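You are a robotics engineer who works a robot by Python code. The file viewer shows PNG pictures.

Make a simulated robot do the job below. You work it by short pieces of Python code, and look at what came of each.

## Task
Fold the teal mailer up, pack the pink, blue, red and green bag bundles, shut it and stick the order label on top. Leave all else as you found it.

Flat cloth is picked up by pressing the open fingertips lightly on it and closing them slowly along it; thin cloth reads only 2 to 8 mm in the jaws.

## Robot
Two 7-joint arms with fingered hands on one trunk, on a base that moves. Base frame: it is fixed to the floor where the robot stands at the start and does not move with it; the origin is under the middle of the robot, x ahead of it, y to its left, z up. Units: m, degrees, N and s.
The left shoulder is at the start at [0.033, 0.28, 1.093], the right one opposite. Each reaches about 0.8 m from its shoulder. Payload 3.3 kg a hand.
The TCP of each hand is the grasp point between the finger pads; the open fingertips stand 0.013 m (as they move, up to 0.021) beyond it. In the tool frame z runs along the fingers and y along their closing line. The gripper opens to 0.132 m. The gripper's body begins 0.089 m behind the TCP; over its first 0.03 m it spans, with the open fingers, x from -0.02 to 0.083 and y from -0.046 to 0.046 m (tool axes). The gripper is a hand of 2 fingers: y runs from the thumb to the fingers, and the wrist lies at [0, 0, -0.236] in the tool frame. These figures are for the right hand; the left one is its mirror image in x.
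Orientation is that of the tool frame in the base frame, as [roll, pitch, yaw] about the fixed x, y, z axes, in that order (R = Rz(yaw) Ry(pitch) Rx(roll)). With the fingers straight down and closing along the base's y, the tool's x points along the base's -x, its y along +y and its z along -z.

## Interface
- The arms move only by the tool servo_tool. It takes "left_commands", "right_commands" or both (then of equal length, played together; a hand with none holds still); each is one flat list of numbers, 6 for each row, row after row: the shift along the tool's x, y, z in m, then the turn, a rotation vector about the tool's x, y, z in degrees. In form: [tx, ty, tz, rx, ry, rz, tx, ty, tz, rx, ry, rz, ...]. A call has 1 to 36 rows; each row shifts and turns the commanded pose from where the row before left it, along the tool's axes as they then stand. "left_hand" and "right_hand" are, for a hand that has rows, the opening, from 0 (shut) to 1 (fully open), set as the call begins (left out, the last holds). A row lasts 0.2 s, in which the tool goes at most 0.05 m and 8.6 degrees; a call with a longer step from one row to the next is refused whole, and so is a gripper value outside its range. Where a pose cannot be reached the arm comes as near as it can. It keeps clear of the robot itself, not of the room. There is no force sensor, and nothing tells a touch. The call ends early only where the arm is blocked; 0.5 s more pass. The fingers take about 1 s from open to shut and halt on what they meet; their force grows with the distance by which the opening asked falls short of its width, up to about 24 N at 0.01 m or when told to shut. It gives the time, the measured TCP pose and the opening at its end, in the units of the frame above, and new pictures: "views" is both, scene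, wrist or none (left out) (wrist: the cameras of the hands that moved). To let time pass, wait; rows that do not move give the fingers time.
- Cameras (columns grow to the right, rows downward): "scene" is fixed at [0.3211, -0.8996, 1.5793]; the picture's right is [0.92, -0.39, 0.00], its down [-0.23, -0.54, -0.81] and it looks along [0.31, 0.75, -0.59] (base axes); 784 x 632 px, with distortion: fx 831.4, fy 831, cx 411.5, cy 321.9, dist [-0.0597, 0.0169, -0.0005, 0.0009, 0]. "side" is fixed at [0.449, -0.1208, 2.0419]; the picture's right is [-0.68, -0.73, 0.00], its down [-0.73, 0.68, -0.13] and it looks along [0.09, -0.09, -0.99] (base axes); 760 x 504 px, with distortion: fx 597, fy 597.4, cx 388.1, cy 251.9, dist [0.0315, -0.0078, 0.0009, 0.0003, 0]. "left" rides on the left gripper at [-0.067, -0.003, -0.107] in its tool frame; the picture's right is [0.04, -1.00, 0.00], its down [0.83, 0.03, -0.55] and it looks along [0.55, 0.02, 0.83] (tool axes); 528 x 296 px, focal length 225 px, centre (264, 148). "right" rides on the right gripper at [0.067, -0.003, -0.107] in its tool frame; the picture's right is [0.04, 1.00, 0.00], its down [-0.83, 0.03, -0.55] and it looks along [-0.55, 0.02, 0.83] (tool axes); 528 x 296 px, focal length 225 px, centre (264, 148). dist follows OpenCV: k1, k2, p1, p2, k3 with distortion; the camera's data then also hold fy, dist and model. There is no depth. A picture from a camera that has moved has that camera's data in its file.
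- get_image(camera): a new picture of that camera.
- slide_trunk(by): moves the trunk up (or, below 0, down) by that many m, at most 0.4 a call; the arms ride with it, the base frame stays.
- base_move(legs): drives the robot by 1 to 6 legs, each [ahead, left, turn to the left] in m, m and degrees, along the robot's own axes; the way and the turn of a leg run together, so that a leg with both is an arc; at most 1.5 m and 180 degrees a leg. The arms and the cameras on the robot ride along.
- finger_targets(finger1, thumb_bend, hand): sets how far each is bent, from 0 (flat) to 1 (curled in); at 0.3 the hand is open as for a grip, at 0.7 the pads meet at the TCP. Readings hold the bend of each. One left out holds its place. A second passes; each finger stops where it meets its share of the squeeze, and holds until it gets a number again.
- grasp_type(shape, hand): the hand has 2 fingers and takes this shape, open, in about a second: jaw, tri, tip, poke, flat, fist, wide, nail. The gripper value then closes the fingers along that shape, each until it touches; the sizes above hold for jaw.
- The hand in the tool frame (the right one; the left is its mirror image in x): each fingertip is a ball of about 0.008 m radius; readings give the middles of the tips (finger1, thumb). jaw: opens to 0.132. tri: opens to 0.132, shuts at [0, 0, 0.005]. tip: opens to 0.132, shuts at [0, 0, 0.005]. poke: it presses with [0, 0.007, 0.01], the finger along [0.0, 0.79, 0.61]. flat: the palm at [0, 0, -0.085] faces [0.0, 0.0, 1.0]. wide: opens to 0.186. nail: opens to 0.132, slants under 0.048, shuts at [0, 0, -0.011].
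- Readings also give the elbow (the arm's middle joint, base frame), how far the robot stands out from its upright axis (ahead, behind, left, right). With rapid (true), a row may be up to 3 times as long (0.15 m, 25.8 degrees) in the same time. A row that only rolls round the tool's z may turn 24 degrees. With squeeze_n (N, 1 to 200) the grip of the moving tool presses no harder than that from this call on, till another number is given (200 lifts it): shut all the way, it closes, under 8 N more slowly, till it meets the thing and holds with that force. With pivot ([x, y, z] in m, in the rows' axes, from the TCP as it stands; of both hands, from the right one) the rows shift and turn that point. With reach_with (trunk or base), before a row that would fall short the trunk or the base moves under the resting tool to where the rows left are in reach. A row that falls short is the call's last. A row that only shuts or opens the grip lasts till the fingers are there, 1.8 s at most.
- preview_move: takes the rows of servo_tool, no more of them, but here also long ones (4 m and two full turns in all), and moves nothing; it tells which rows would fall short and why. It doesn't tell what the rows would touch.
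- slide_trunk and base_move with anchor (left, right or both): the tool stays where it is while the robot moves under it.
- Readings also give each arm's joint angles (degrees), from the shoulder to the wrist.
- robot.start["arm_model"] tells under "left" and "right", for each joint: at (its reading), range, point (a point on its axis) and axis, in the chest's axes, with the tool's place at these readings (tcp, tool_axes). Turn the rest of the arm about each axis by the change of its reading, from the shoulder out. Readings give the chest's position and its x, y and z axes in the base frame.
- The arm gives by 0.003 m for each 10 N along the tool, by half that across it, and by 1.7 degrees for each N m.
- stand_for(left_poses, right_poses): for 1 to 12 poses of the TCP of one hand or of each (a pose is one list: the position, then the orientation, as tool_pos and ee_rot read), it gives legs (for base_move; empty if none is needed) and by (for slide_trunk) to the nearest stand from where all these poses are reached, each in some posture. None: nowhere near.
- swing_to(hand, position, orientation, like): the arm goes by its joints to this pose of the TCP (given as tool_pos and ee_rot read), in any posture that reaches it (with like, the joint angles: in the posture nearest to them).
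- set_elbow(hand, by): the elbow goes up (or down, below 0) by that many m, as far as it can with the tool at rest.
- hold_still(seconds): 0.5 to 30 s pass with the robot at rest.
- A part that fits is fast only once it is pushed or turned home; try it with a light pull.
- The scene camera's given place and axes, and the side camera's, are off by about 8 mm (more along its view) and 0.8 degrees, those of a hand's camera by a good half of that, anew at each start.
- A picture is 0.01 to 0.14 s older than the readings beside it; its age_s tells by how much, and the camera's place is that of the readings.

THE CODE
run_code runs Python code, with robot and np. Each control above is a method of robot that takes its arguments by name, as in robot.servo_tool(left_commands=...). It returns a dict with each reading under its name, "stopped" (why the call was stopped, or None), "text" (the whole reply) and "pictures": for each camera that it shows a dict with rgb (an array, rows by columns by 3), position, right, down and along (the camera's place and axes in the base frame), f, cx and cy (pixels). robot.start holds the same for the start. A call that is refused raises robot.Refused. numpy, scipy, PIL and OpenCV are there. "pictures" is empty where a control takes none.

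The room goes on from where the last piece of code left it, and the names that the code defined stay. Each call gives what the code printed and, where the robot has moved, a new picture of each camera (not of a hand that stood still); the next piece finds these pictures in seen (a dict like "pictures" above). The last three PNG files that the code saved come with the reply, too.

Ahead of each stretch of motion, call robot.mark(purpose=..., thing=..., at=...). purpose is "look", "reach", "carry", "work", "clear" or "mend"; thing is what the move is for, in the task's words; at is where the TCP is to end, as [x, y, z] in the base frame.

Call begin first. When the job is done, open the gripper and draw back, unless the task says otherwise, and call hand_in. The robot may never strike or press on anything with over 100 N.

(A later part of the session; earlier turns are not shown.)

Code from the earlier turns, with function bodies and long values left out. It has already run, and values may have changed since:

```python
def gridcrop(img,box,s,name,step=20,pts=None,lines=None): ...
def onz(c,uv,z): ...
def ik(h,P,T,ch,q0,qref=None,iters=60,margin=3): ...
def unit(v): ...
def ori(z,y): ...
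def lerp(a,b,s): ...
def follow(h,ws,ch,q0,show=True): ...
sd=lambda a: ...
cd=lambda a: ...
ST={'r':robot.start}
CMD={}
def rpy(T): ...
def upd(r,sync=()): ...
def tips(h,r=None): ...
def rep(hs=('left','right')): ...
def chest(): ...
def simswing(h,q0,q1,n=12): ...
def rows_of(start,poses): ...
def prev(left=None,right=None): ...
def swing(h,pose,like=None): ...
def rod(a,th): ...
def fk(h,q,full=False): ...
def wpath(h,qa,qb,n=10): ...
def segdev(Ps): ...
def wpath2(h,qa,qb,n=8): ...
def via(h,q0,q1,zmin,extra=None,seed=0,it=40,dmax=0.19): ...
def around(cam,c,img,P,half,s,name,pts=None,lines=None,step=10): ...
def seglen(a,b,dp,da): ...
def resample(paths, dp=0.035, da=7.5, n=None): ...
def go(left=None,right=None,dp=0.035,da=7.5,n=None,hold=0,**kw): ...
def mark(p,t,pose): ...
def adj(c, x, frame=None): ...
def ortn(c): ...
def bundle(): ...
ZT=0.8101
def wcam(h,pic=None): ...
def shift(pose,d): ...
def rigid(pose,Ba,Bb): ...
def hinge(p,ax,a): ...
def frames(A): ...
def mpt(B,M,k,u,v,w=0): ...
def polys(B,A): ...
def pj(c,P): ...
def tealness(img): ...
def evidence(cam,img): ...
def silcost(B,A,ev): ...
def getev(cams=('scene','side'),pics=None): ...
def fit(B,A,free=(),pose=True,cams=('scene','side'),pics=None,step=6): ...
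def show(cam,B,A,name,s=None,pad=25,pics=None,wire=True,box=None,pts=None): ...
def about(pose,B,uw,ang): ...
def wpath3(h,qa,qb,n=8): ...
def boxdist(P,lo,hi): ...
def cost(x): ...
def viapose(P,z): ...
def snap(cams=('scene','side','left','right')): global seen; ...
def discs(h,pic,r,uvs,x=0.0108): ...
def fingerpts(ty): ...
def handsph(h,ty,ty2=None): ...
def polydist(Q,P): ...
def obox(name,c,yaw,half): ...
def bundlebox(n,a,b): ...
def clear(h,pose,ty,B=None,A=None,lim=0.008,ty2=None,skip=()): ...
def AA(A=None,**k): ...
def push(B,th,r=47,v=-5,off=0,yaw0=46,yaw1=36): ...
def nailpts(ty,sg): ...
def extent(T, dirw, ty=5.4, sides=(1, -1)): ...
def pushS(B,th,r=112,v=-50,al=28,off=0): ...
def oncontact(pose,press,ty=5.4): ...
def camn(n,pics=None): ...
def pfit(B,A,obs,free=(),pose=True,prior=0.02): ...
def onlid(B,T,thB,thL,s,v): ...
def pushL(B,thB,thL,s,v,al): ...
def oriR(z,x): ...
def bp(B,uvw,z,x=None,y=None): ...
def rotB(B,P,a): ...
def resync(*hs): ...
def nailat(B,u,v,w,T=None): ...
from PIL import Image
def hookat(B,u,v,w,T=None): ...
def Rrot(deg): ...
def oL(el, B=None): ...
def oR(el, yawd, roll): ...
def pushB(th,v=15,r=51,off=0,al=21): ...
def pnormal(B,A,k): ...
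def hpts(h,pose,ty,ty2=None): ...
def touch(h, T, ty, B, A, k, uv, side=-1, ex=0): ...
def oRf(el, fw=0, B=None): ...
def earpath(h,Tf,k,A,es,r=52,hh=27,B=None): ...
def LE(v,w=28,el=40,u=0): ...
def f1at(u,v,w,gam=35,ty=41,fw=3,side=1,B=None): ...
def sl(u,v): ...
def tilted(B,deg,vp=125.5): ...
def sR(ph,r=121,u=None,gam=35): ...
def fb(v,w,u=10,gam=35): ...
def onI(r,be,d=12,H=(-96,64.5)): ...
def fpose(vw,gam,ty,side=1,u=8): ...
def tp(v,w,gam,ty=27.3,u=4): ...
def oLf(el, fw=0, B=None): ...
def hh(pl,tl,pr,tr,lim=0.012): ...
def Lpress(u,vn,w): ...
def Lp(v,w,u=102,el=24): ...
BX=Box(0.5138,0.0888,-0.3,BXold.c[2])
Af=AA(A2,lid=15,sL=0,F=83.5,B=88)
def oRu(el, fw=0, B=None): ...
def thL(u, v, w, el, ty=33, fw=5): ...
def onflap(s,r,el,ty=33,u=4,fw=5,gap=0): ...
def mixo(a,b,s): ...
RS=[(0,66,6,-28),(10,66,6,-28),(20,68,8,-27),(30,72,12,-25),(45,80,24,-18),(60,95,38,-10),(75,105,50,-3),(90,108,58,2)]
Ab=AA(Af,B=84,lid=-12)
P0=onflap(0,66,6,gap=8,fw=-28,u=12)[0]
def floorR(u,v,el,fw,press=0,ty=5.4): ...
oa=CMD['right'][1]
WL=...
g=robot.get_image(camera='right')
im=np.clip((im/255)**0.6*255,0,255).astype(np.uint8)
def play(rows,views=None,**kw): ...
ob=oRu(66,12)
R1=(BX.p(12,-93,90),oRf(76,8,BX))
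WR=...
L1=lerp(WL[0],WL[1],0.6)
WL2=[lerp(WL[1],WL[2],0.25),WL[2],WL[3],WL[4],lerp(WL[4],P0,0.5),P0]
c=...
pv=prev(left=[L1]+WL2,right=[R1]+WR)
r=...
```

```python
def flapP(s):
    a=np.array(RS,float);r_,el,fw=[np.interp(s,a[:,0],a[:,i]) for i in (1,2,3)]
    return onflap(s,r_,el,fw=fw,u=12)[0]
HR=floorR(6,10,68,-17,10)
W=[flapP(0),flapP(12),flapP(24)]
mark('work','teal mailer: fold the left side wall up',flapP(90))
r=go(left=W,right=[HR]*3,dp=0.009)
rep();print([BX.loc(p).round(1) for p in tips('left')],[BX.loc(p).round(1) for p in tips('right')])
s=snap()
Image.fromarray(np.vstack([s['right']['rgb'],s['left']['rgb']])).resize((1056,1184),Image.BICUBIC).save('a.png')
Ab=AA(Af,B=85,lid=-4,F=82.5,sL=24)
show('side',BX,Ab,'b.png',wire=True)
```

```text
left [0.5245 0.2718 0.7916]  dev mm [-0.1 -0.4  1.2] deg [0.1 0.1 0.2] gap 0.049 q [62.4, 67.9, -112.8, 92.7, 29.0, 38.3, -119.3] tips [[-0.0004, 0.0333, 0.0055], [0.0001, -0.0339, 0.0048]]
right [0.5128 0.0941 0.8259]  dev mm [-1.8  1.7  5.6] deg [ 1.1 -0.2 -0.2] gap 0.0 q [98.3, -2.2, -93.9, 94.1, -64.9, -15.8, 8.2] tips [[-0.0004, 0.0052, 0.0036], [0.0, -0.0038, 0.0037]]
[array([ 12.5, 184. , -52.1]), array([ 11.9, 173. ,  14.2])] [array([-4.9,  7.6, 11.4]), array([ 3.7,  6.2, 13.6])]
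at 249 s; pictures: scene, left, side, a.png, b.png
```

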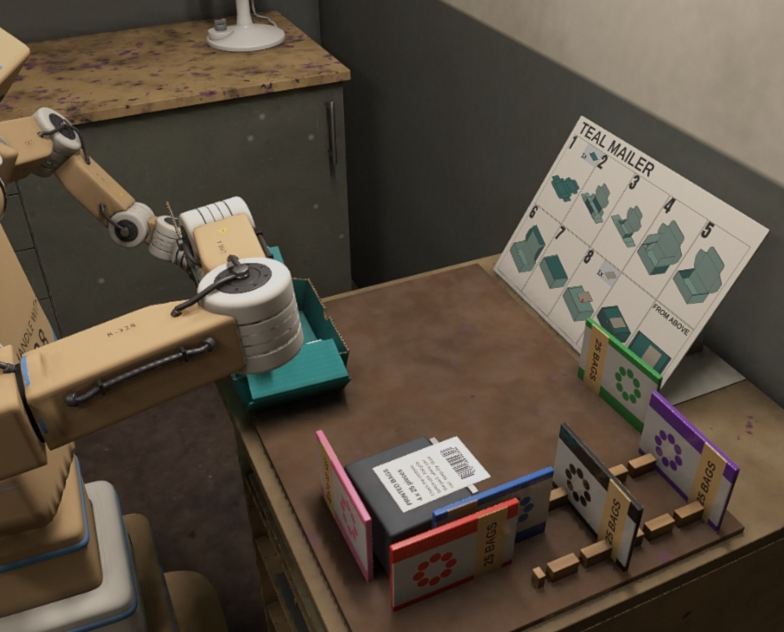

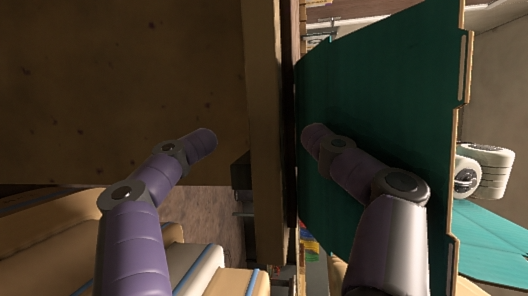

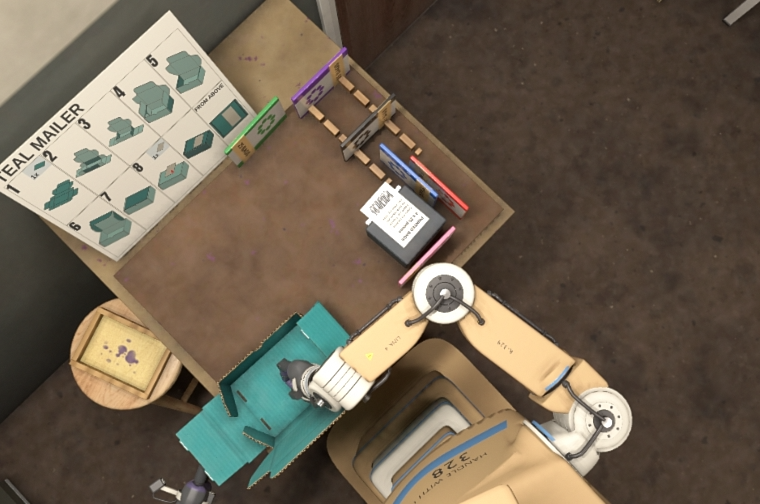

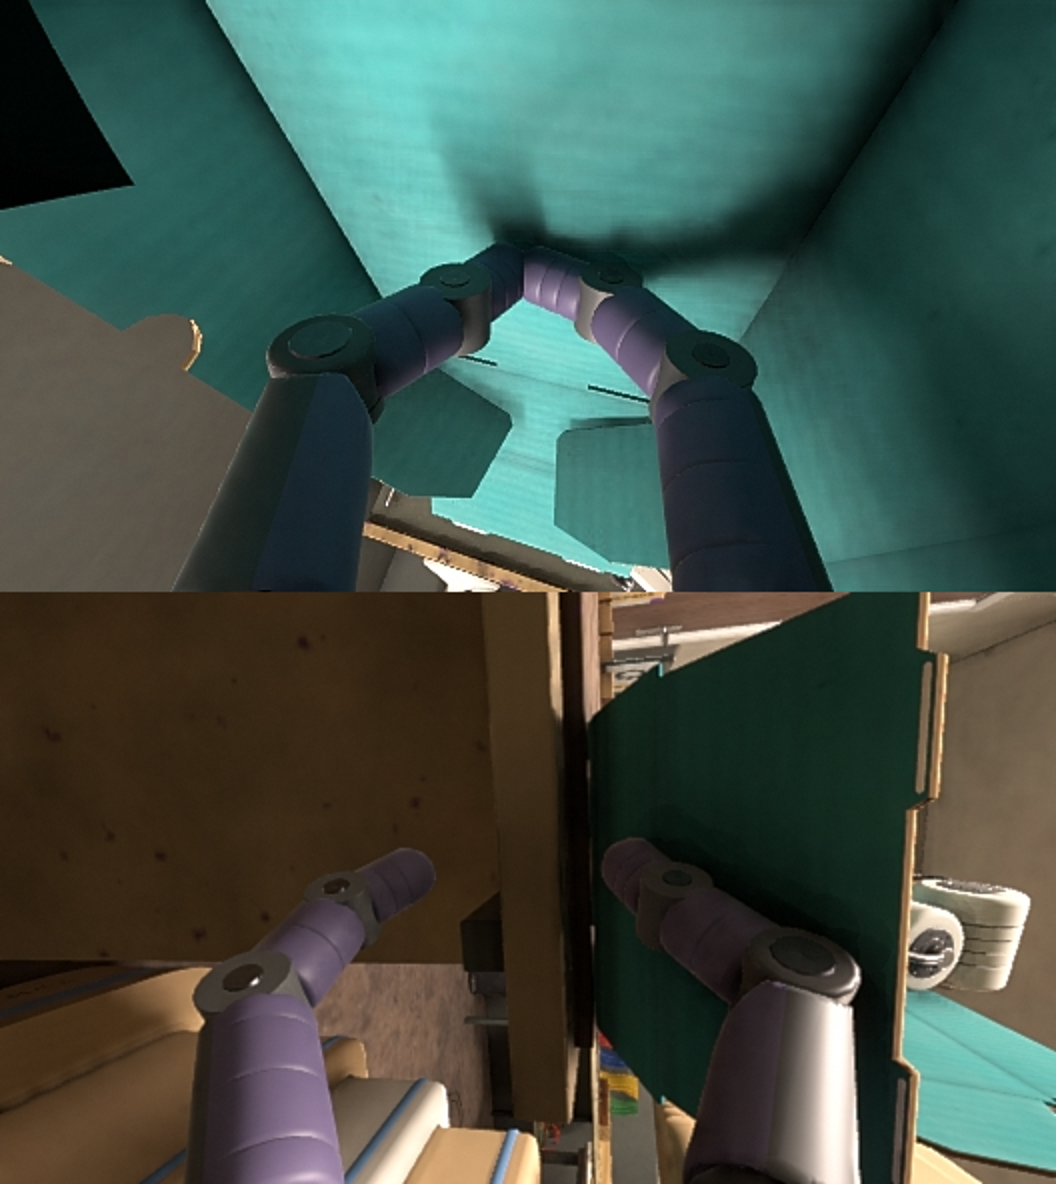

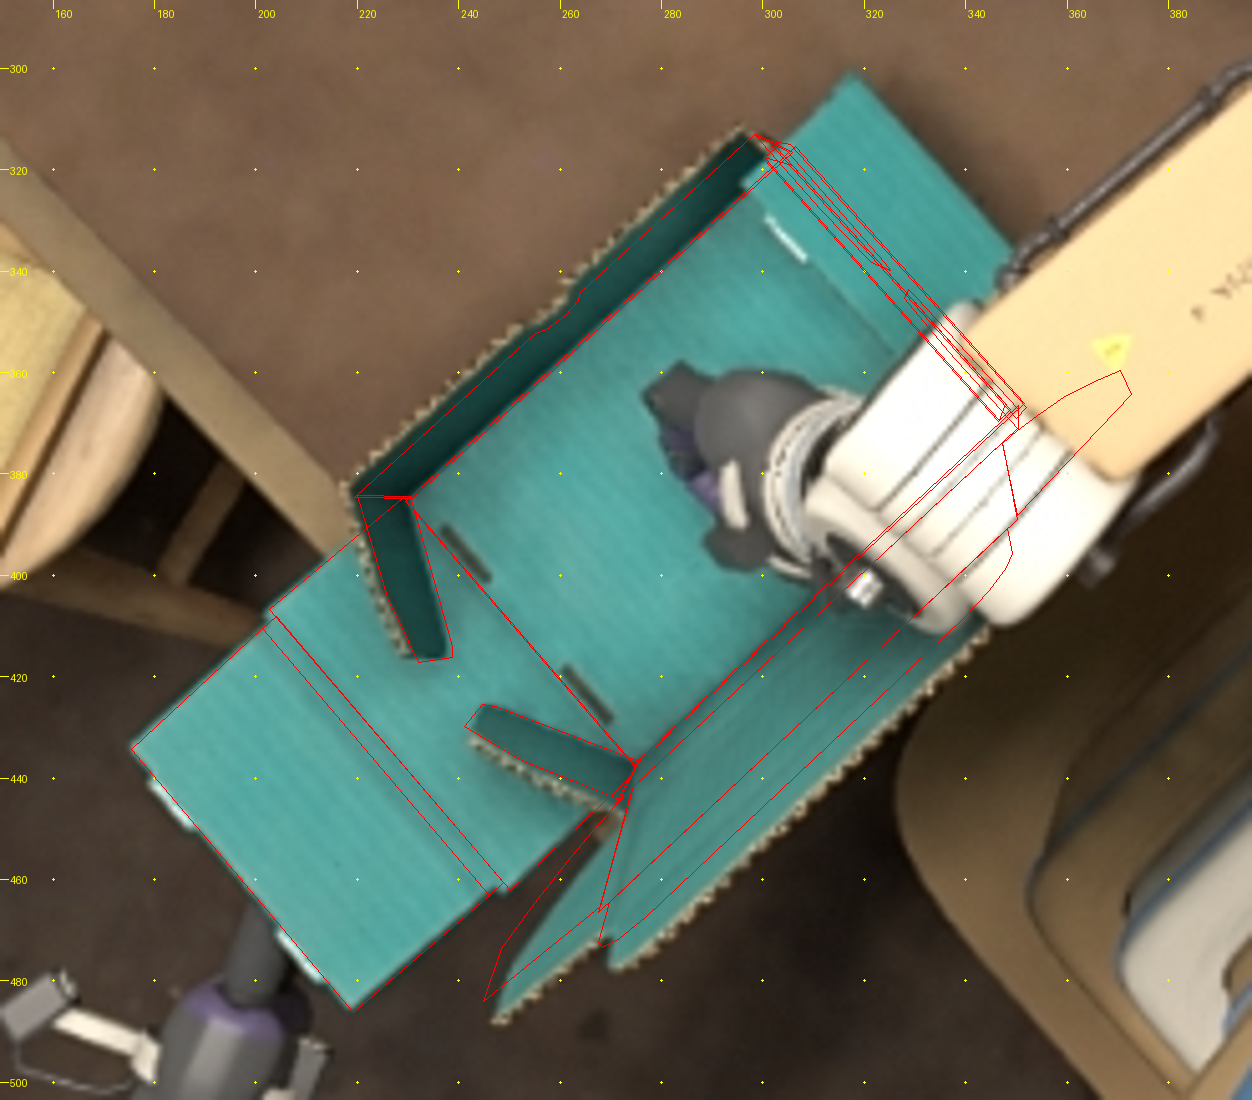

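```python
gridcrop(seen['scene']['rgb'],(215,260,380,430),7,'a.png',step=10)
obs=[('side','tR',67,-170,(317.5,301)),('side','iR',64,-235,(296,322.5)),('scene','iR',64,-235,(332,339.5)),('scene','sR',71,-167,(349,381)),('scene','sR',-71,-167,(250,407.5)),
('side','F',132,-100.5,(295.7,312.5)),('side','F',132,100.5,(217.5,382.5)),('side','eFL',114,165.5,(229.5,416)),('side','eBL',-114,165.5,(243,432.7)),('side','eBL',-74,164,(245.5,425.5)),('side','eFL',74,164,(237.3,415.8)),('side','dL',-242,146.5,(247.5,488))]
B2,A2=pfit(BX,AA(Ab,sR=50,tR=50,iR=80),obs,free=('sR','tR','iR','F','B','eFL','eBL','lid'),pose=False,prior=0.02)
show('scene',BX,A2,'b.png',box=(215,260,380,430))
```

```text
box [0.5138 0.0888] -0.3 {'sR': 46.3, 'tR': 83.5, 'iR': 25.4, 'F': 77.9, 'B': 77.4, 'eFL': 66.3, 'eBL': 65.8, 'lid': 3.9} res [ 2.1  0.3  0.5 -0.2  0.1  0.3  2.6 -0.7 -0.6 -1.3  1.2 -1.5  0.4  0.2 -0.1  0.   0.1 -0.2  0.2  0.4 -0.  -0.2  0.5 -0.5]
at 249 s; pictures: a.png, b.png
```

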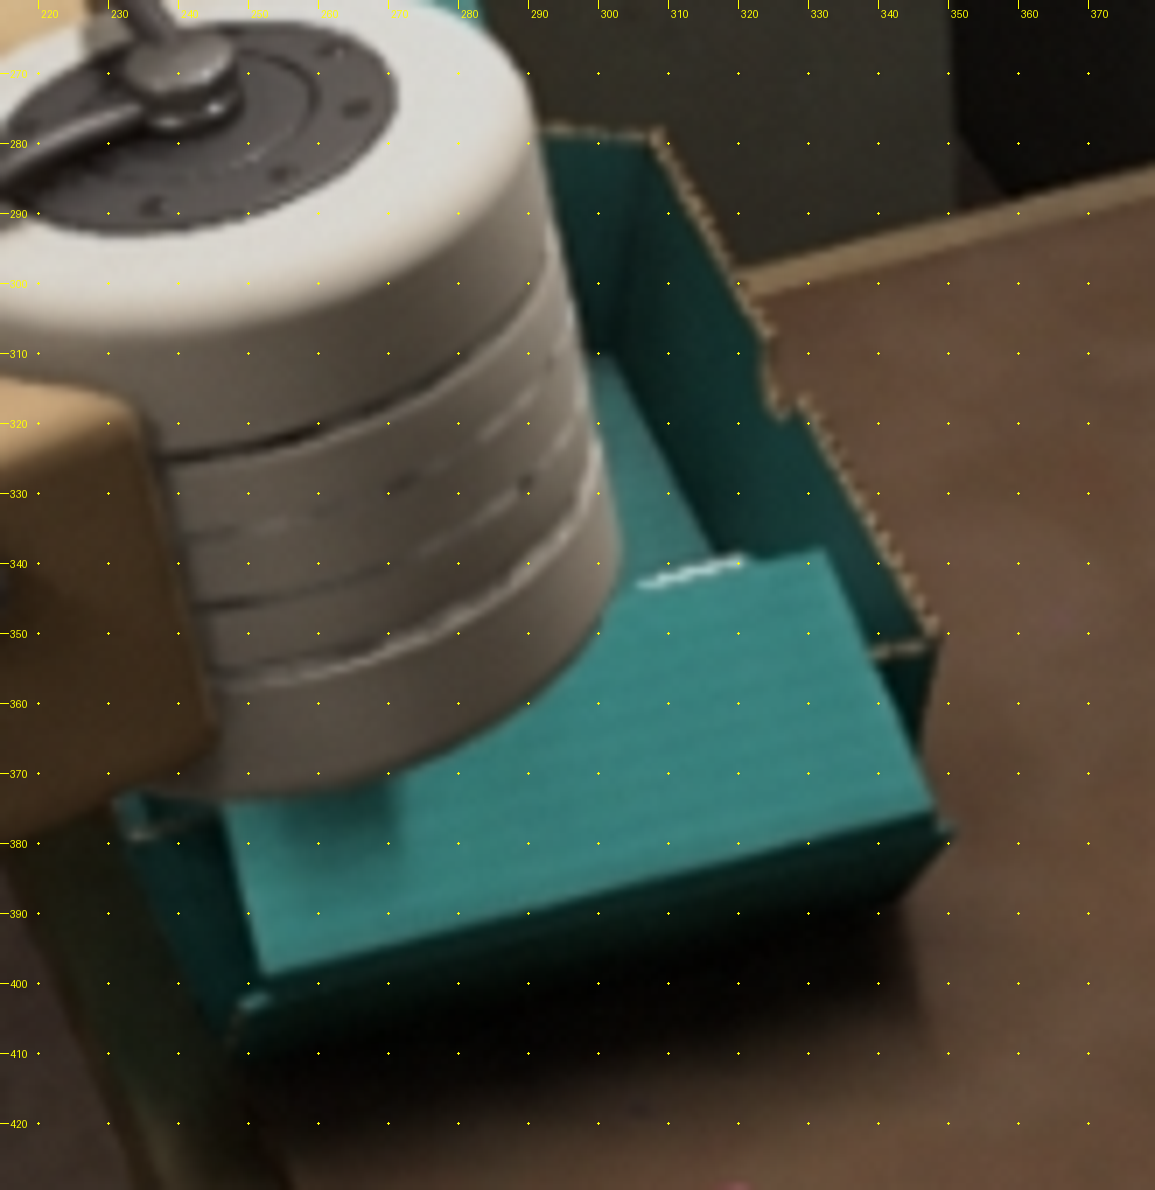

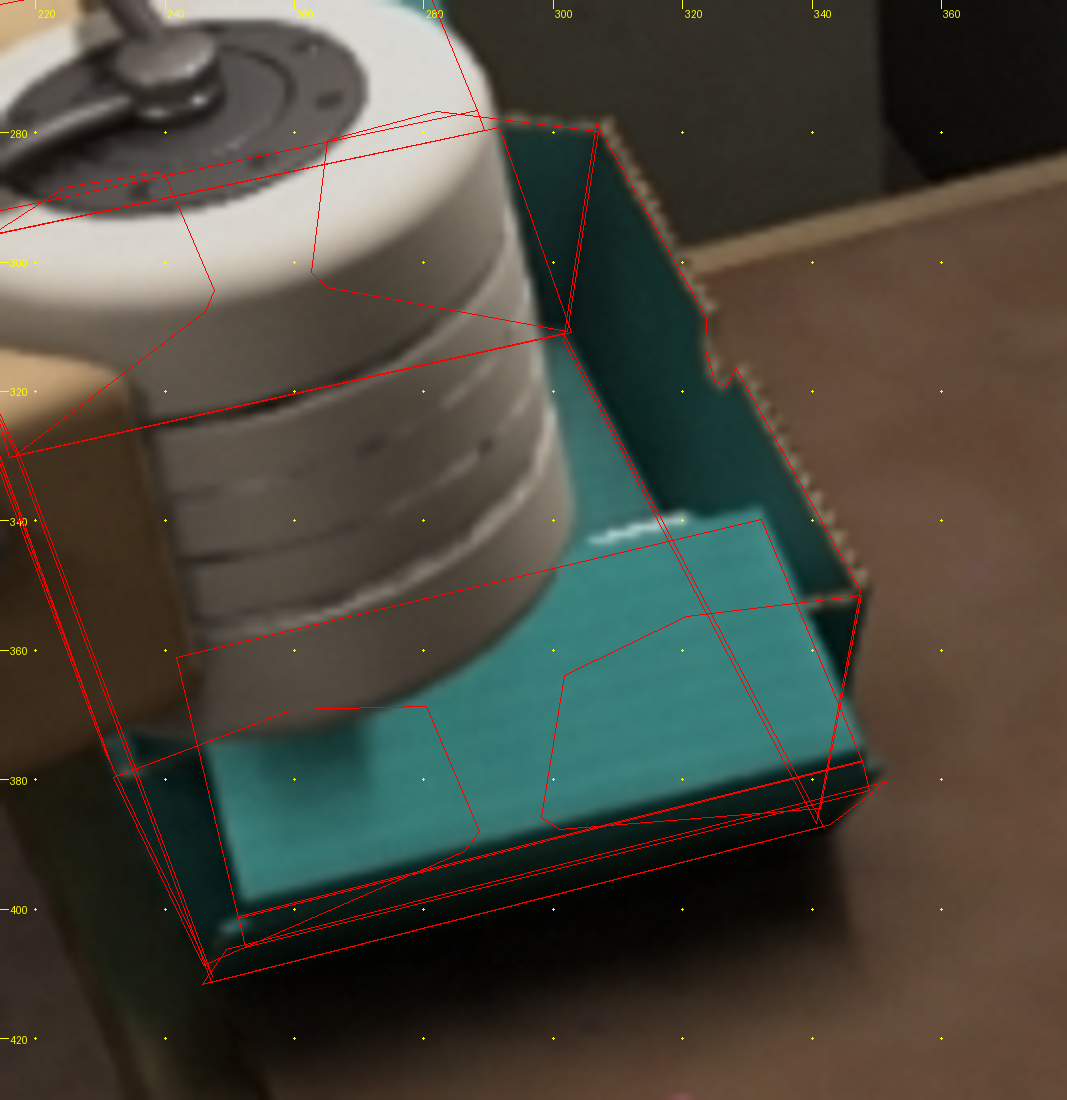

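```python
W=[flapP(s_) for s_ in (35,45,60,75,90)]
mark('work','teal mailer: fold the left side wall up',W[-1])
r=go(left=W,dp=0.012,da=5)
rep();print([BX.loc(p).round(1) for p in tips('left')],[BX.loc(p).round(1) for p in tips('right')])
s=snap()
Image.fromarray(np.vstack([s['right']['rgb'],s['left']['rgb']])).resize((1056,1184),Image.BICUBIC).save('a.png')
Ab=AA(A2,B=82,lid=0,F=82,sL=90,eFL=88,eBL=88,sR=48,tR=35,iR=72)
show('side',BX,Ab,'b.png',wire=True)
```

```text
left [0.5258 0.2352 0.9055]  dev mm [-0.9  0.7  1.4] deg [ 0.  -0.1  0.2] gap 0.0503 q [120.7, 46.8, -115.3, 98.3, -54.4, 37.6, -119.0] tips [[-0.0004, 0.0333, 0.0055], [-0.0002, -0.0339, 0.0043]]
right [0.5127 0.0942 0.8259]  dev mm [-1.9  1.8  5.6] deg [ 1.1 -0.2 -0.2] gap 0.0 q [98.0, -2.3, -94.1, 94.0, -64.8, -16.0, 8.2] tips [[-0.0004, 0.0052, 0.0036], [0.0, -0.0038, 0.0037]]
[array([ 11.4, 171.8,  73.1]), array([ 11.3, 115.4, 109.7])] [array([-5. ,  7.7, 11.4]), array([ 3.6,  6.3, 13.6])]
at 253 s; pictures: scene, left, side, a.png, b.png
```

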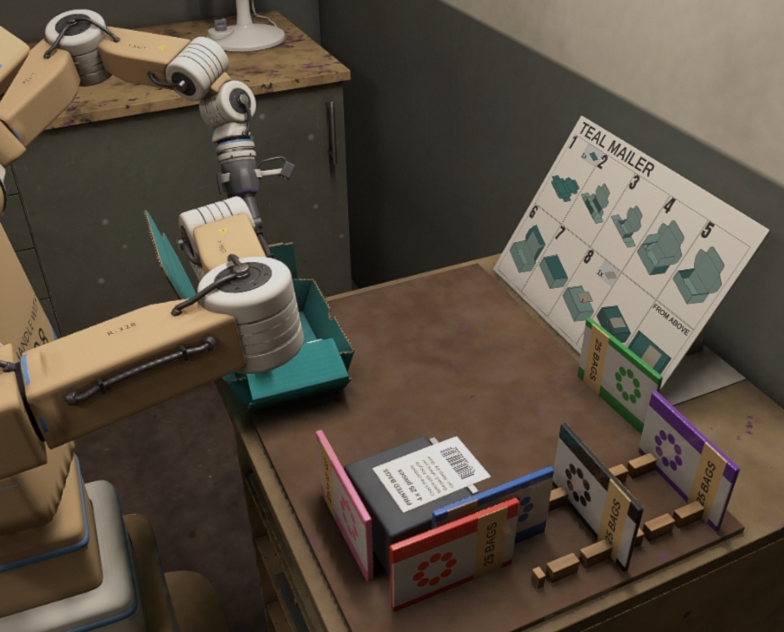

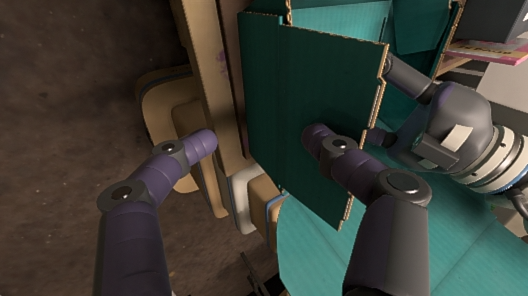

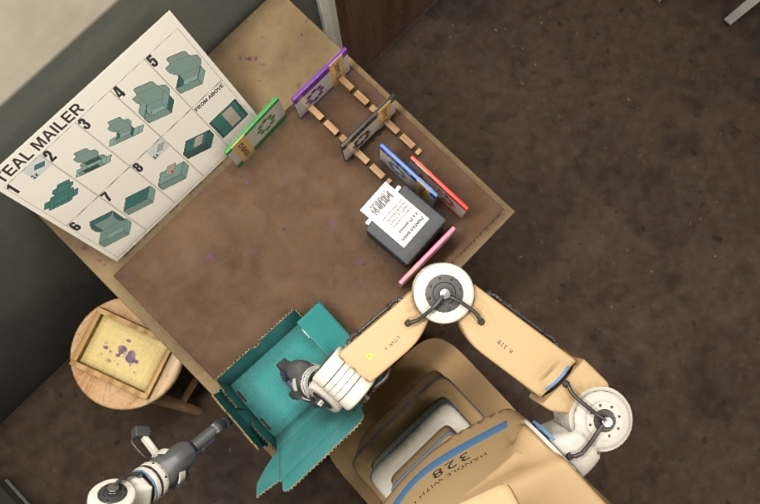

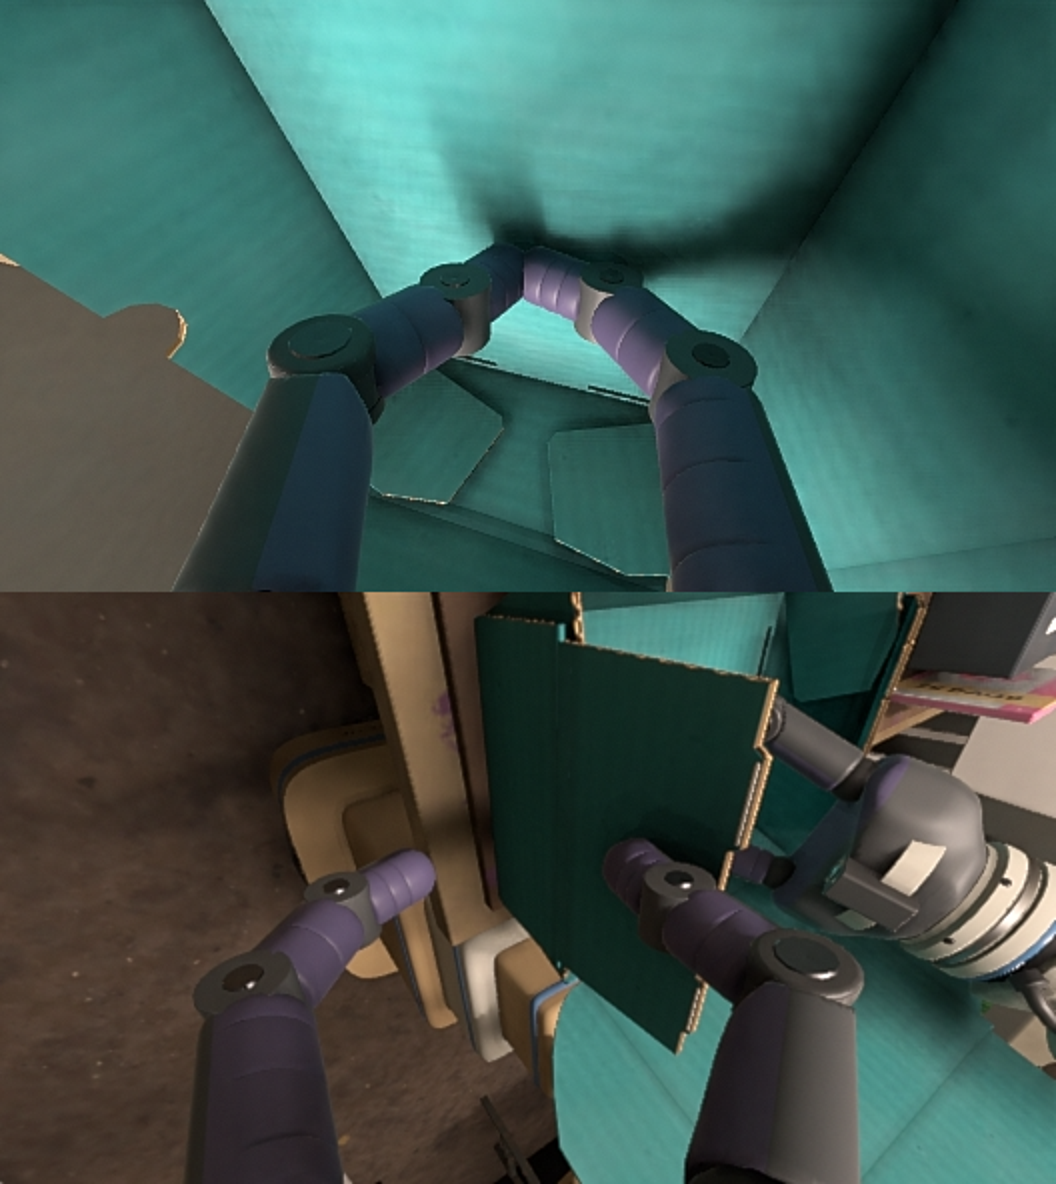

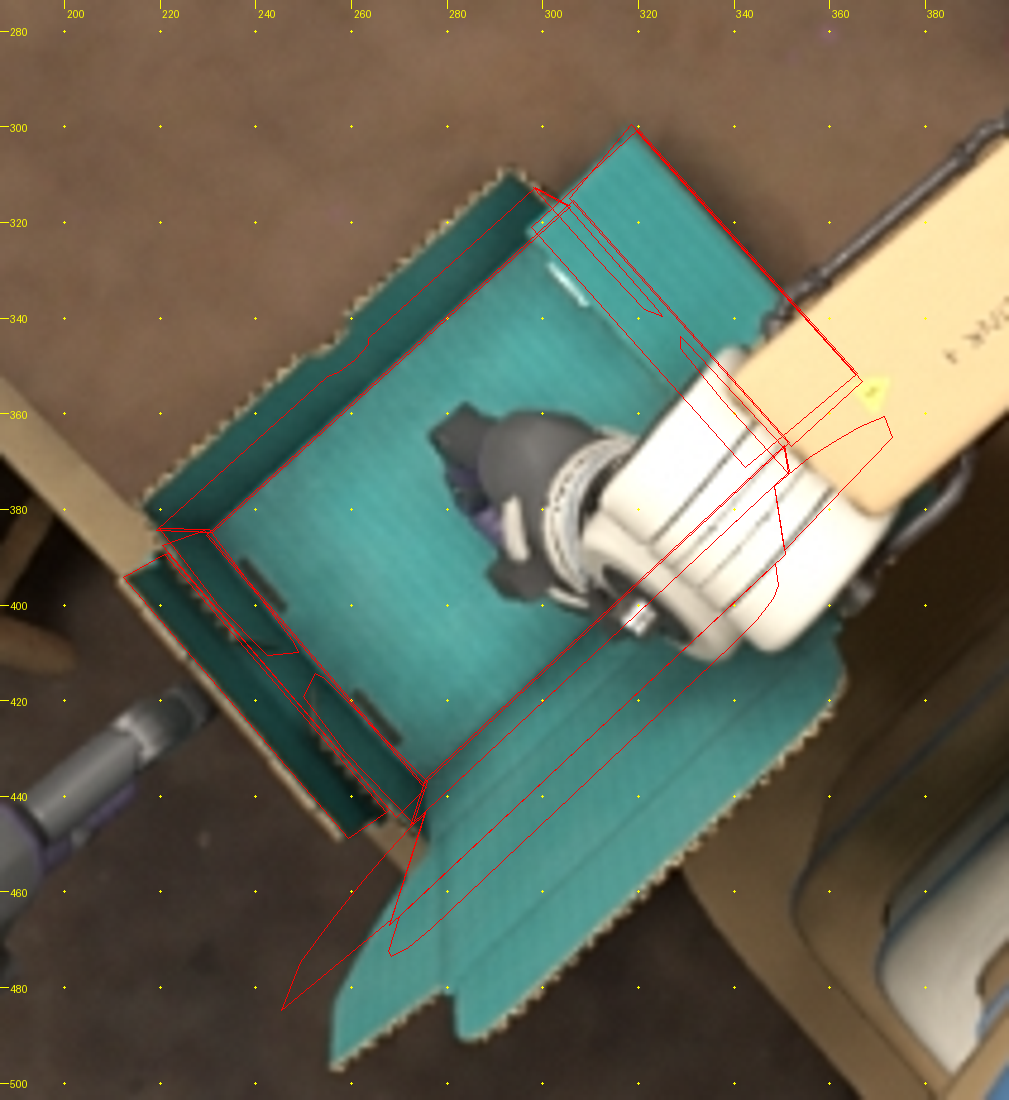

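```python
im=seen['left']['rgb'].astype(float);im=np.clip((im/255)**0.6*255,0,255).astype(np.uint8)
gridcrop(im,(360,0,500,130),9,'a.png',step=10)
im=seen['right']['rgb'].astype(float);im=np.clip((im/255)**0.7*255,0,255).astype(np.uint8)
gridcrop(im,(170,170,350,296),7.5,'b.png',step=10)
obs=[('side','F',132,-100.5,(292.8,309)),('side','F',132,100.5,(215.2,379.3)),('scene','F',132,-100.5,(353.5,352)),('side','dL',-242,146.5,(256.3,497)),('side','dL',-261,92.5,(280.5,481)),
('right','eFL',76,165.5,(252,215)),('right','eFL',114,165.5,(225.5,251)),('right','eBL',-76,165.5,(274.5,224)),('right','eBL',-114,165.5,(277.5,271)),('right','eBL',-127.5,140,(309,287))]
B2,A2=pfit(BX,Ab,obs,free=('F','B','eFL','eBL','lid'),pose=False,prior=0.02)
show('left',BX,A2,'c.png',box=(220,0,500,240))
```

```text
box [0.5138 0.0888] -0.3 {'F': 68.5, 'B': 71.3, 'eFL': 84.1, 'eBL': 78.5, 'lid': 1.6} res [ 1.  -1.8 -0.2 -0.6  0.9 -1.3  1.  -0.2  1.1 -1.7  1.7 -0.1 -0.2 -0.1  3.7 -4.   4.3 -4.9  6.8 -4.1]
at 253 s; pictures: a.png, b.png, c.png
```

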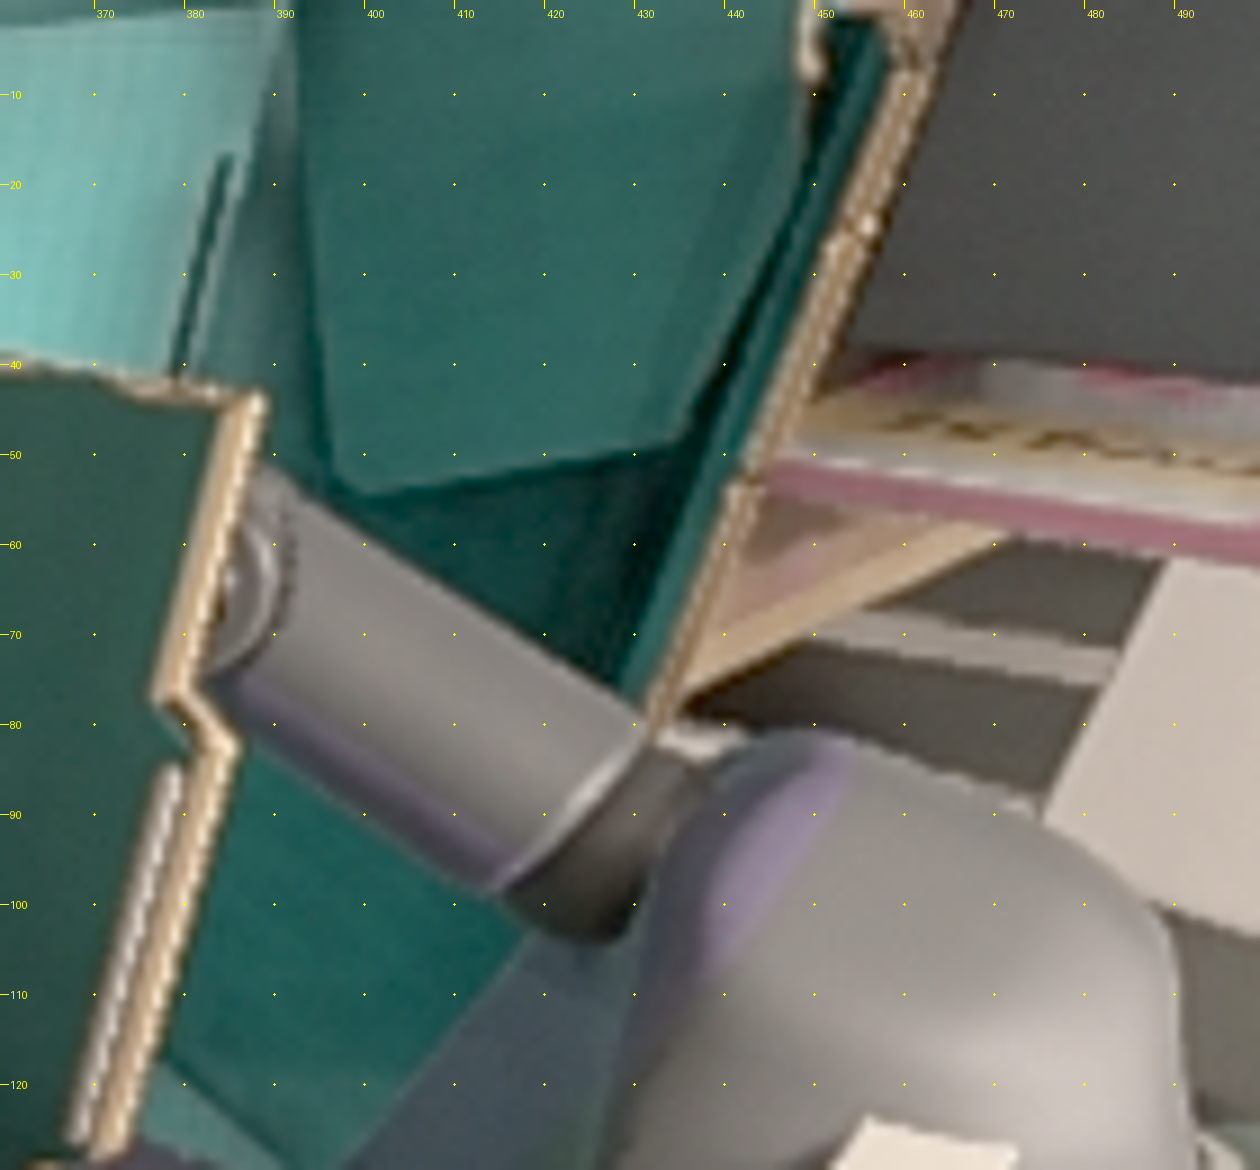

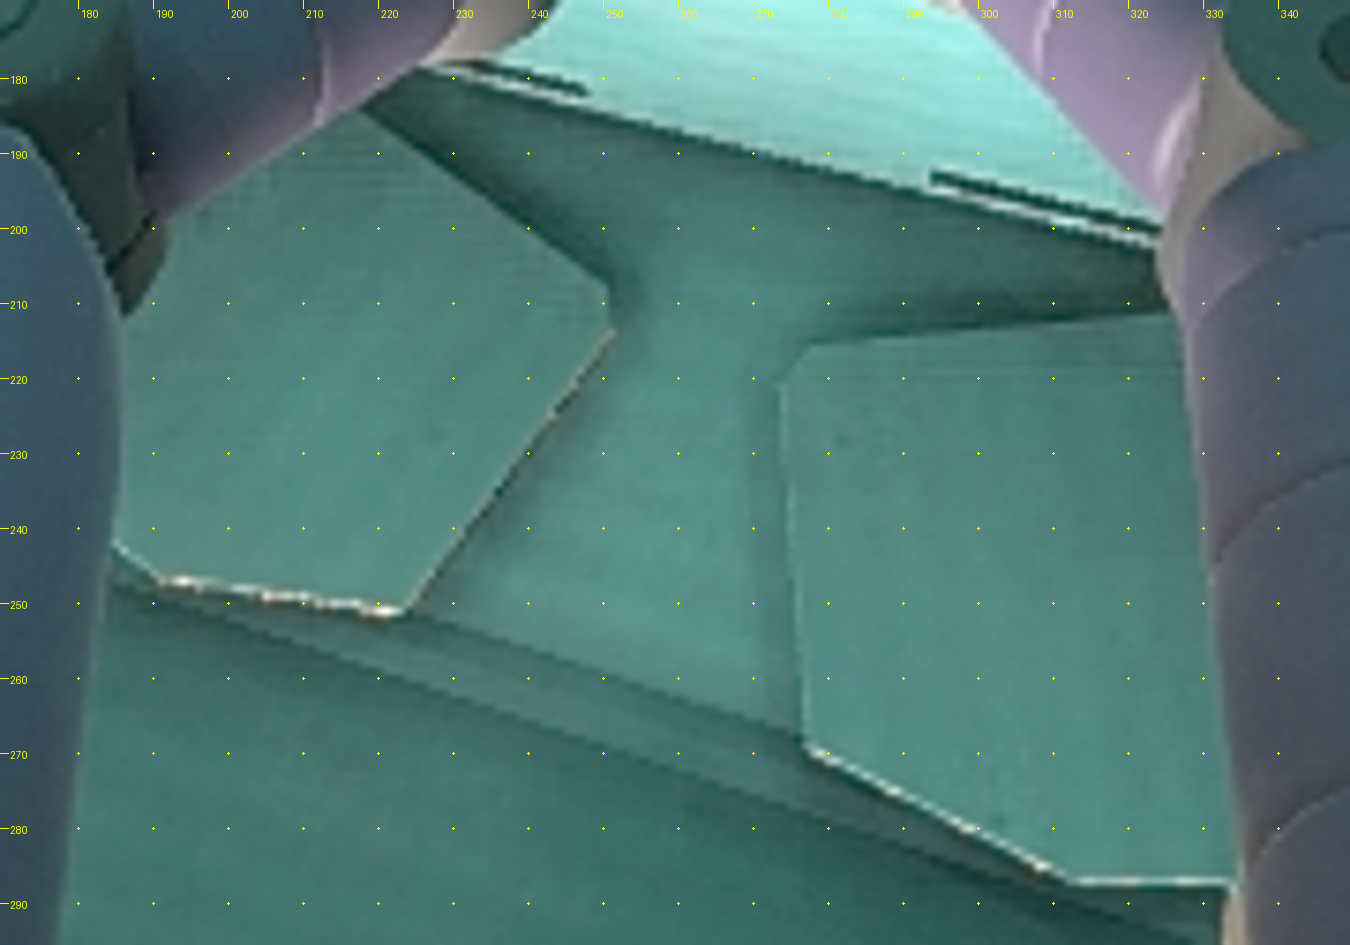

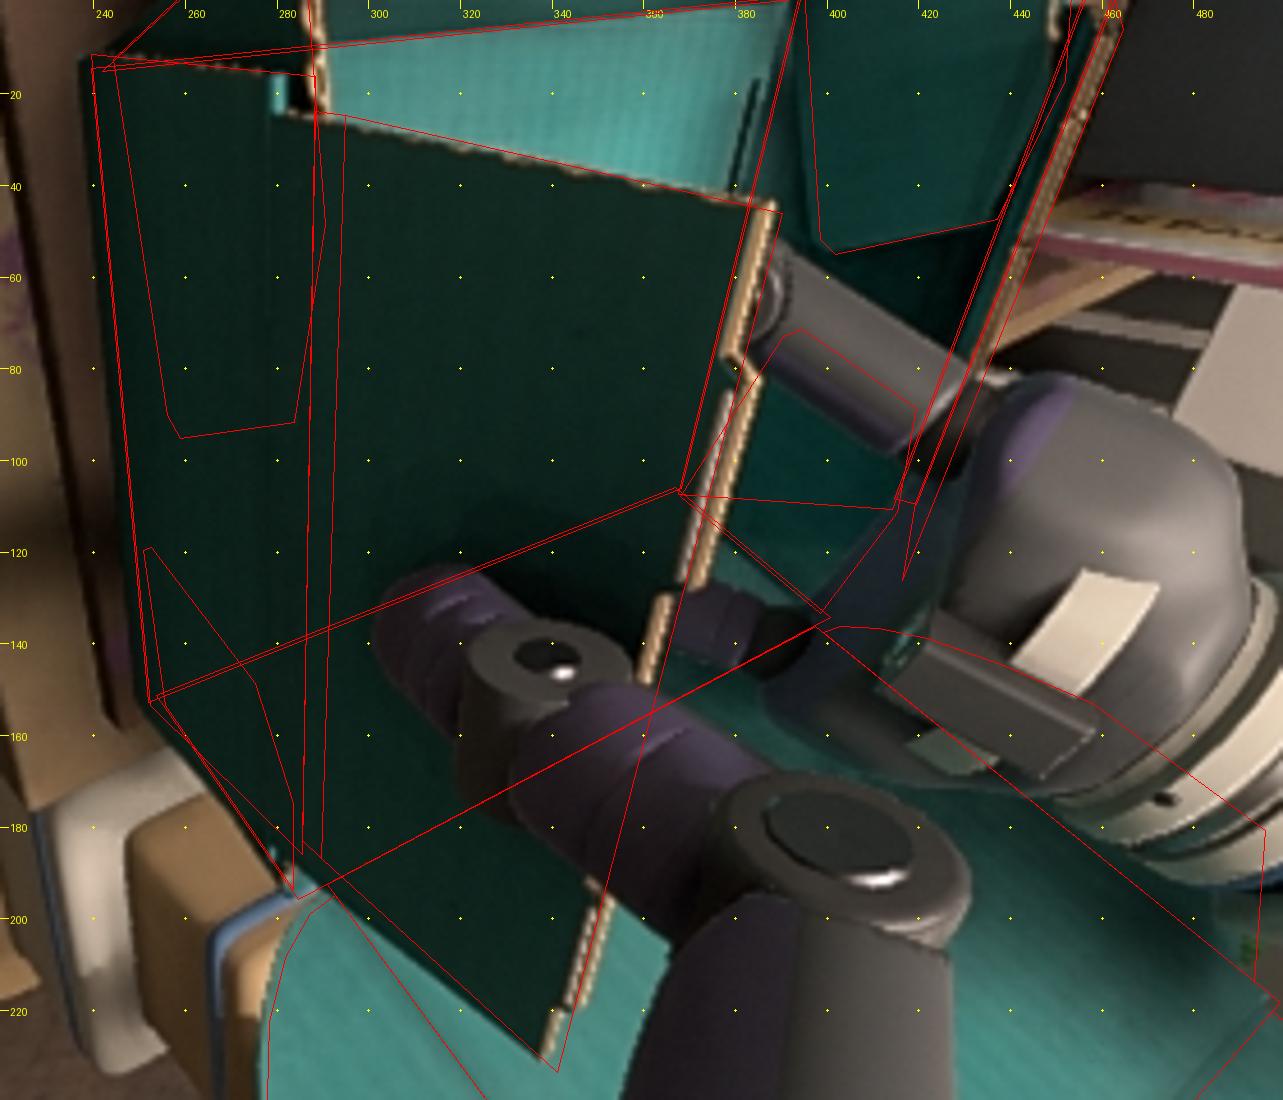

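```python
def oLu(el,fw=0,B=None):  # left hand from the left, closing along u (finger1 at the back), camera below
    B=B or BX;z=-unit(np.array([sd(fw),cd(el)*cd(fw),sd(el)*cd(fw)]));y=-unit(np.array([1.,0,0])-z*z[0]);return ori(B.d(*z),B.d(*y))
def gapto(h,P,ty,A,panels,sel=None):
    nm,Q,rr=hpts(h,P,ty);pl=polys(BX,A)
    if sel is not None: Q=Q[sel];rr=rr[sel]
    return min((polydist(Q,pl[k])-rr).min() for k in panels)*1000-0.9
def holdflap(T,f,u,w,s=87,ty=33,t=0,i=0):
    # fingertip f (+1 finger1, -1 thumb) at (u,w); hand moved along -v till it touches the left flap
    A=AA(Ab,sL=s,tL=t,iL=i);v=150
    for it in range(30):
        P=(BX.p(u,v,w)-T@np.array([0,f*ty/1000,0.005]),T);g=gapto('left',P,ty,A,('sL','tL','iL'))
        if abs(g)<0.05: break
        v-=g*0.7
    return P
Anow=AA(A2,sL=82,tL=9,iL=9,eFL=82,eBL=82);Aup=AA(Anow,sL=87,tL=0,iL=0,eFL=88,eBL=88)
Tb=oLu(18,-22);T0=CMD['left'][1]
K=[holdflap(mixo(T0,Tb,0.3),-1,0,88,85,t=4,i=4),holdflap(mixo(T0,Tb,0.6),-1,-20,62,86),holdflap(mixo(T0,Tb,0.82),-1,-38,50),holdflap(Tb,-1,-43,44)]
def tl(P,ty=33): return [BX.loc(P[0]+P[1]@np.array([0,f*ty/1000,0.005])).round(1) for f in (1,-1)]
for a,b in zip([CMD['left']]+K[:-1],K):
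    for f in (0.33,0.66,1):
        P=lerp(a,b,f);print(tl(P),round(gapto('left',P,33,Aup,('sL','tL','iL')),1),clear('left',P,33,BX,Aup,skip=('sL','tL','iL'),lim=0.008))
for u in (-24,-22,-20,-18,-16):
    P=holdflap(Tb,-1,u,44);print(u,tl(P),[round(gapto('left',P,33,AA(Aup,B=b,lid=-9),('B',)),1) for b in (88,90,92)],clear('left',P,33,BX,AA(Aup,B=90,lid=-9),lim=0.006))
follow('left',[CMD['left']]+K+[holdflap(oLu(18,3),-1,0,44),holdflap(oLu(18,22),1,43,44)],chest(),ST['r']['left_joint angles']);
```

```text
[array([ -2.5, 169. ,  62.8]), array([  8.1, 116.7, 101.6])] -0.6 []
[array([-16.8, 166.2,  54.2]), array([  4.2, 119. ,  95.3])] 0.1 []
[array([-31.2, 162.5,  46.1]), array([ -0. , 122.2,  88. ])] 0.3 []
[array([-46.1, 154.3,  39.1]), array([ -6. , 121.8,  80.2])] -0.2 []
[array([-60.4, 145.6,  32.8]), array([-12.6, 121.8,  71.6])] 0.1 []
[array([-74.2, 136.4,  27.2]), array([-20. , 122.3,  62. ])] 1.1 []
[array([-83.2, 128.3,  27.2]), array([-25.5, 121.2,  58.4])] 0.6 []
[array([-91.7, 120.1,  27.6]), array([-31.4, 120.2,  54.4])] 0.2 []
[array([-99.9, 111.8,  28.2]), array([-38. , 119.1,  50. ])] 0.0 []
[array([-101.7,  105.5,   30.8]), array([-39.3, 118.4,  48.2])] 0.0 []
[array([-103.1,   99.3,   33.5]), array([-40.9, 117.5,  46.2])] 0.0 ['eBL/ttip 8']
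[array([-104.2,   93.1,   36.4]), array([-43. , 116.6,  44. ])] 0.0 ['eBL/ttip 7']
-24 [array([-85.2,  93.1,  36.4]), array([-24. , 116.6,  44. ])] [np.float64(5.9), np.float64(7.2), np.float64(8.5)] ['sL/ttip 3']
-22 [array([-83.2,  93.1,  36.4]), array([-22. , 116.6,  44. ])] [np.float64(3.9), np.float64(5.2), np.float64(6.5)] ['sL/ttip 3']
-20 [array([-81.2,  93.1,  36.4]), array([-20. , 116.6,  44. ])] [np.float64(1.9), np.float64(3.2), np.float64(4.5)] ['B/ftip 4', 'eBL/ftip 5', 'sL/ttip 3']
-18 [array([-79.2, 109.5,  36.4]), array([-18., 133.,  44.])] [np.float64(3.5), np.float64(4.4), np.float64(5.5)] ['B/ftip 5', 'eBL/ftip 5', 'sL/ftip 1']
-16 [array([-77.2, 111.7,  36.4]), array([-16. , 135.2,  44. ])] [np.float64(3.9), np.float64(4.6), np.float64(5.5)] ['B/ftip 6', 'eBL/ftip 6', 'sL/ftip 1']
    0 [0.527 0.234 0.904] [ 118.   47. -111.   97.  -58.   37. -121.] err 0.0000 elbow [0.35 0.5  1.17]
    1 [0.499 0.235 0.881] [ 99.  60. -97. 102. -53.  37. -99.] err 0.0000 elbow [0.31 0.54 1.11]
    2 [0.467 0.223 0.857] [ 74.  73. -84. 113. -35.  32. -73.] err 0.0000 elbow [0.25 0.57 1.06]
    3 [0.444 0.209 0.851] [ 55.  80. -80. 123. -15.  24. -55.] err 0.0000 elbow [0.21 0.58 1.05]
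    4 [0.439 0.198 0.852] [ 43.  82. -78. 129.  -1.  15. -43.] err 0.0000 elbow [0.19 0.59 1.04]
    5 [0.482 0.215 0.856] [ 64.  63. -73.  95. -42.  49. -50.] err 0.0000 elbow [0.28 0.55 1.02]
    6 [0.59  0.198 0.852] [  77.   14. -116.    8.   -0.  111.  -22.] err 0.0122 elbow [0.42 0.35 1.  ]
at 253 s; pictures: none, as the robot has not moved
```

```python
def oLh(el,psi):  # left hand closing level along u; psi>0: wrist toward the back
    z=-np.array([-sd(psi)*cd(el),cd(psi)*cd(el),sd(el)]);y=np.array([-cd(psi),-sd(psi),0]);return ori(BX.d(*z),BX.d(*y))
nmL,_,_=hpts('left',CMD['left'],33);nn=len(nmL)
selT=np.array([n.startswith('t') for n in nmL]);selT[-2:]=True
selF=np.array([n.startswith('f') and n!='flange' for n in nmL]);selF[-4:-2]=True
def holdflap(T,f,u,w,s=87,ty=33,t=0,i=0,both=False):
    A=AA(Ab,sL=s,tL=t,iL=i);v=150;sel=None if both else (selF if f>0 else selT)
    for it in range(40):
        P=(BX.p(u,v,w)-T@np.array([0,f*ty/1000,0.005]),T);g=gapto('left',P,ty,A,('sL','tL','iL'),sel)
        if abs(g)<0.05: break
        v-=g*0.6
    return P
Tb=oLh(20,24)
for u in (-22,-20,-18,-17):
    P=holdflap(Tb,-1,u,46);print(u,tl(P),[round(float(gapto('left',P,33,AA(Aup,B=b,lid=-9),('B',))),1) for b in (86,88,90,92)],'side edge',round(gapto('left',P,33,Aup,('sL',),selF),1),clear('left',P,33,BX,AA(Aup,B=90,lid=-9),lim=0.008,skip=('sL','B','eBL')))
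for el,psi in [(30,-20),(38,-22),(45,-24)]:
    Tf=oLh(el,psi)
    for u in (42,18):
        P=holdflap(Tf,1,u,48);q,e,_=ik('left',P[0],P[1],chest(),[85,40,-95,60,-30,60,-30])
        print(el,psi,u,tl(P),[round(float(gapto('left',P,33,AA(Aup,F=b),('F',))),1) for b in (68,86,88,90,92)],'side edge',round(gapto('left',P,33,Aup,('sL','tL','iL'),selT),1),q.round(0),round(e,4))
```

```text
-22 [array([-82.3,  89.2,  46. ]), array([-22. , 116.1,  46. ])] [1.1, 2.7, 4.3, 6.0] side edge 9.2 []
-20 [array([-80.3,  89.2,  46. ]), array([-20. , 116.1,  46. ])] [-0.9, 0.7, 2.3, 4.0] side edge 7.6 []
-18 [array([-78.3,  89.2,  46. ]), array([-18. , 116.1,  46. ])] [-2.9, -1.3, 0.3, 2.0] side edge 6.1 []
-17 [array([-77.3,  89.2,  46. ]), array([-17. , 116.1,  46. ])] [-3.9, -2.3, -0.7, 1.0] side edge 5.5 []
30 -20 42 [array([ 42. , 116.8,  48. ]), array([104. ,  94.3,  48. ])] [5.3, 22.6, 22.7, 21.2, 19.8] side edge 25.0 [  96.   24. -127.   43.  -25.   86.  -48.] 0.0
30 -20 18 [array([ 18. , 116.8,  48. ]), array([80. , 94.3, 48. ])] [-5.9, -1.4, 0.4, 2.1, 3.8] side edge 4.2 [  97.   29. -121.   52.  -42.   79.  -61.] 0.0
38 -22 42 [array([ 42. , 116.2,  48. ]), array([103.2,  91.5,  48. ])] [4.5, 21.8, 22.3, 20.9, 19.4] side edge 25.1 [ 101.   21. -130.   45.  -37.   81.  -57.] 0.0
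38 -22 18 [array([ 18. , 116.2,  48. ]), array([79.2, 91.5, 48. ])] [-6.4, -2.2, -0.5, 1.2, 2.9] side edge 5.5 [ 102.   26. -122.   54.  -51.   73.  -66.] 0.0
45 -24 42 [array([ 42. , 115.4,  48. ]), array([102.3,  88.6,  48. ])] [3.7, 20.9, 22.0, 20.5, 19.0] side edge 25.5 [ 105.   18. -131.   47.  -45.   77.  -63.] 0.0
45 -24 18 [array([ 18. , 115.4,  48. ]), array([78.3, 88.6, 48. ])] [-5.2, -3.1, -1.4, 0.3, 2.0] side edge 7.4 [ 105.   24. -122.   57.  -56.   67.  -68.] 0.0
at 253 s; pictures: none, as the robot has not moved
```

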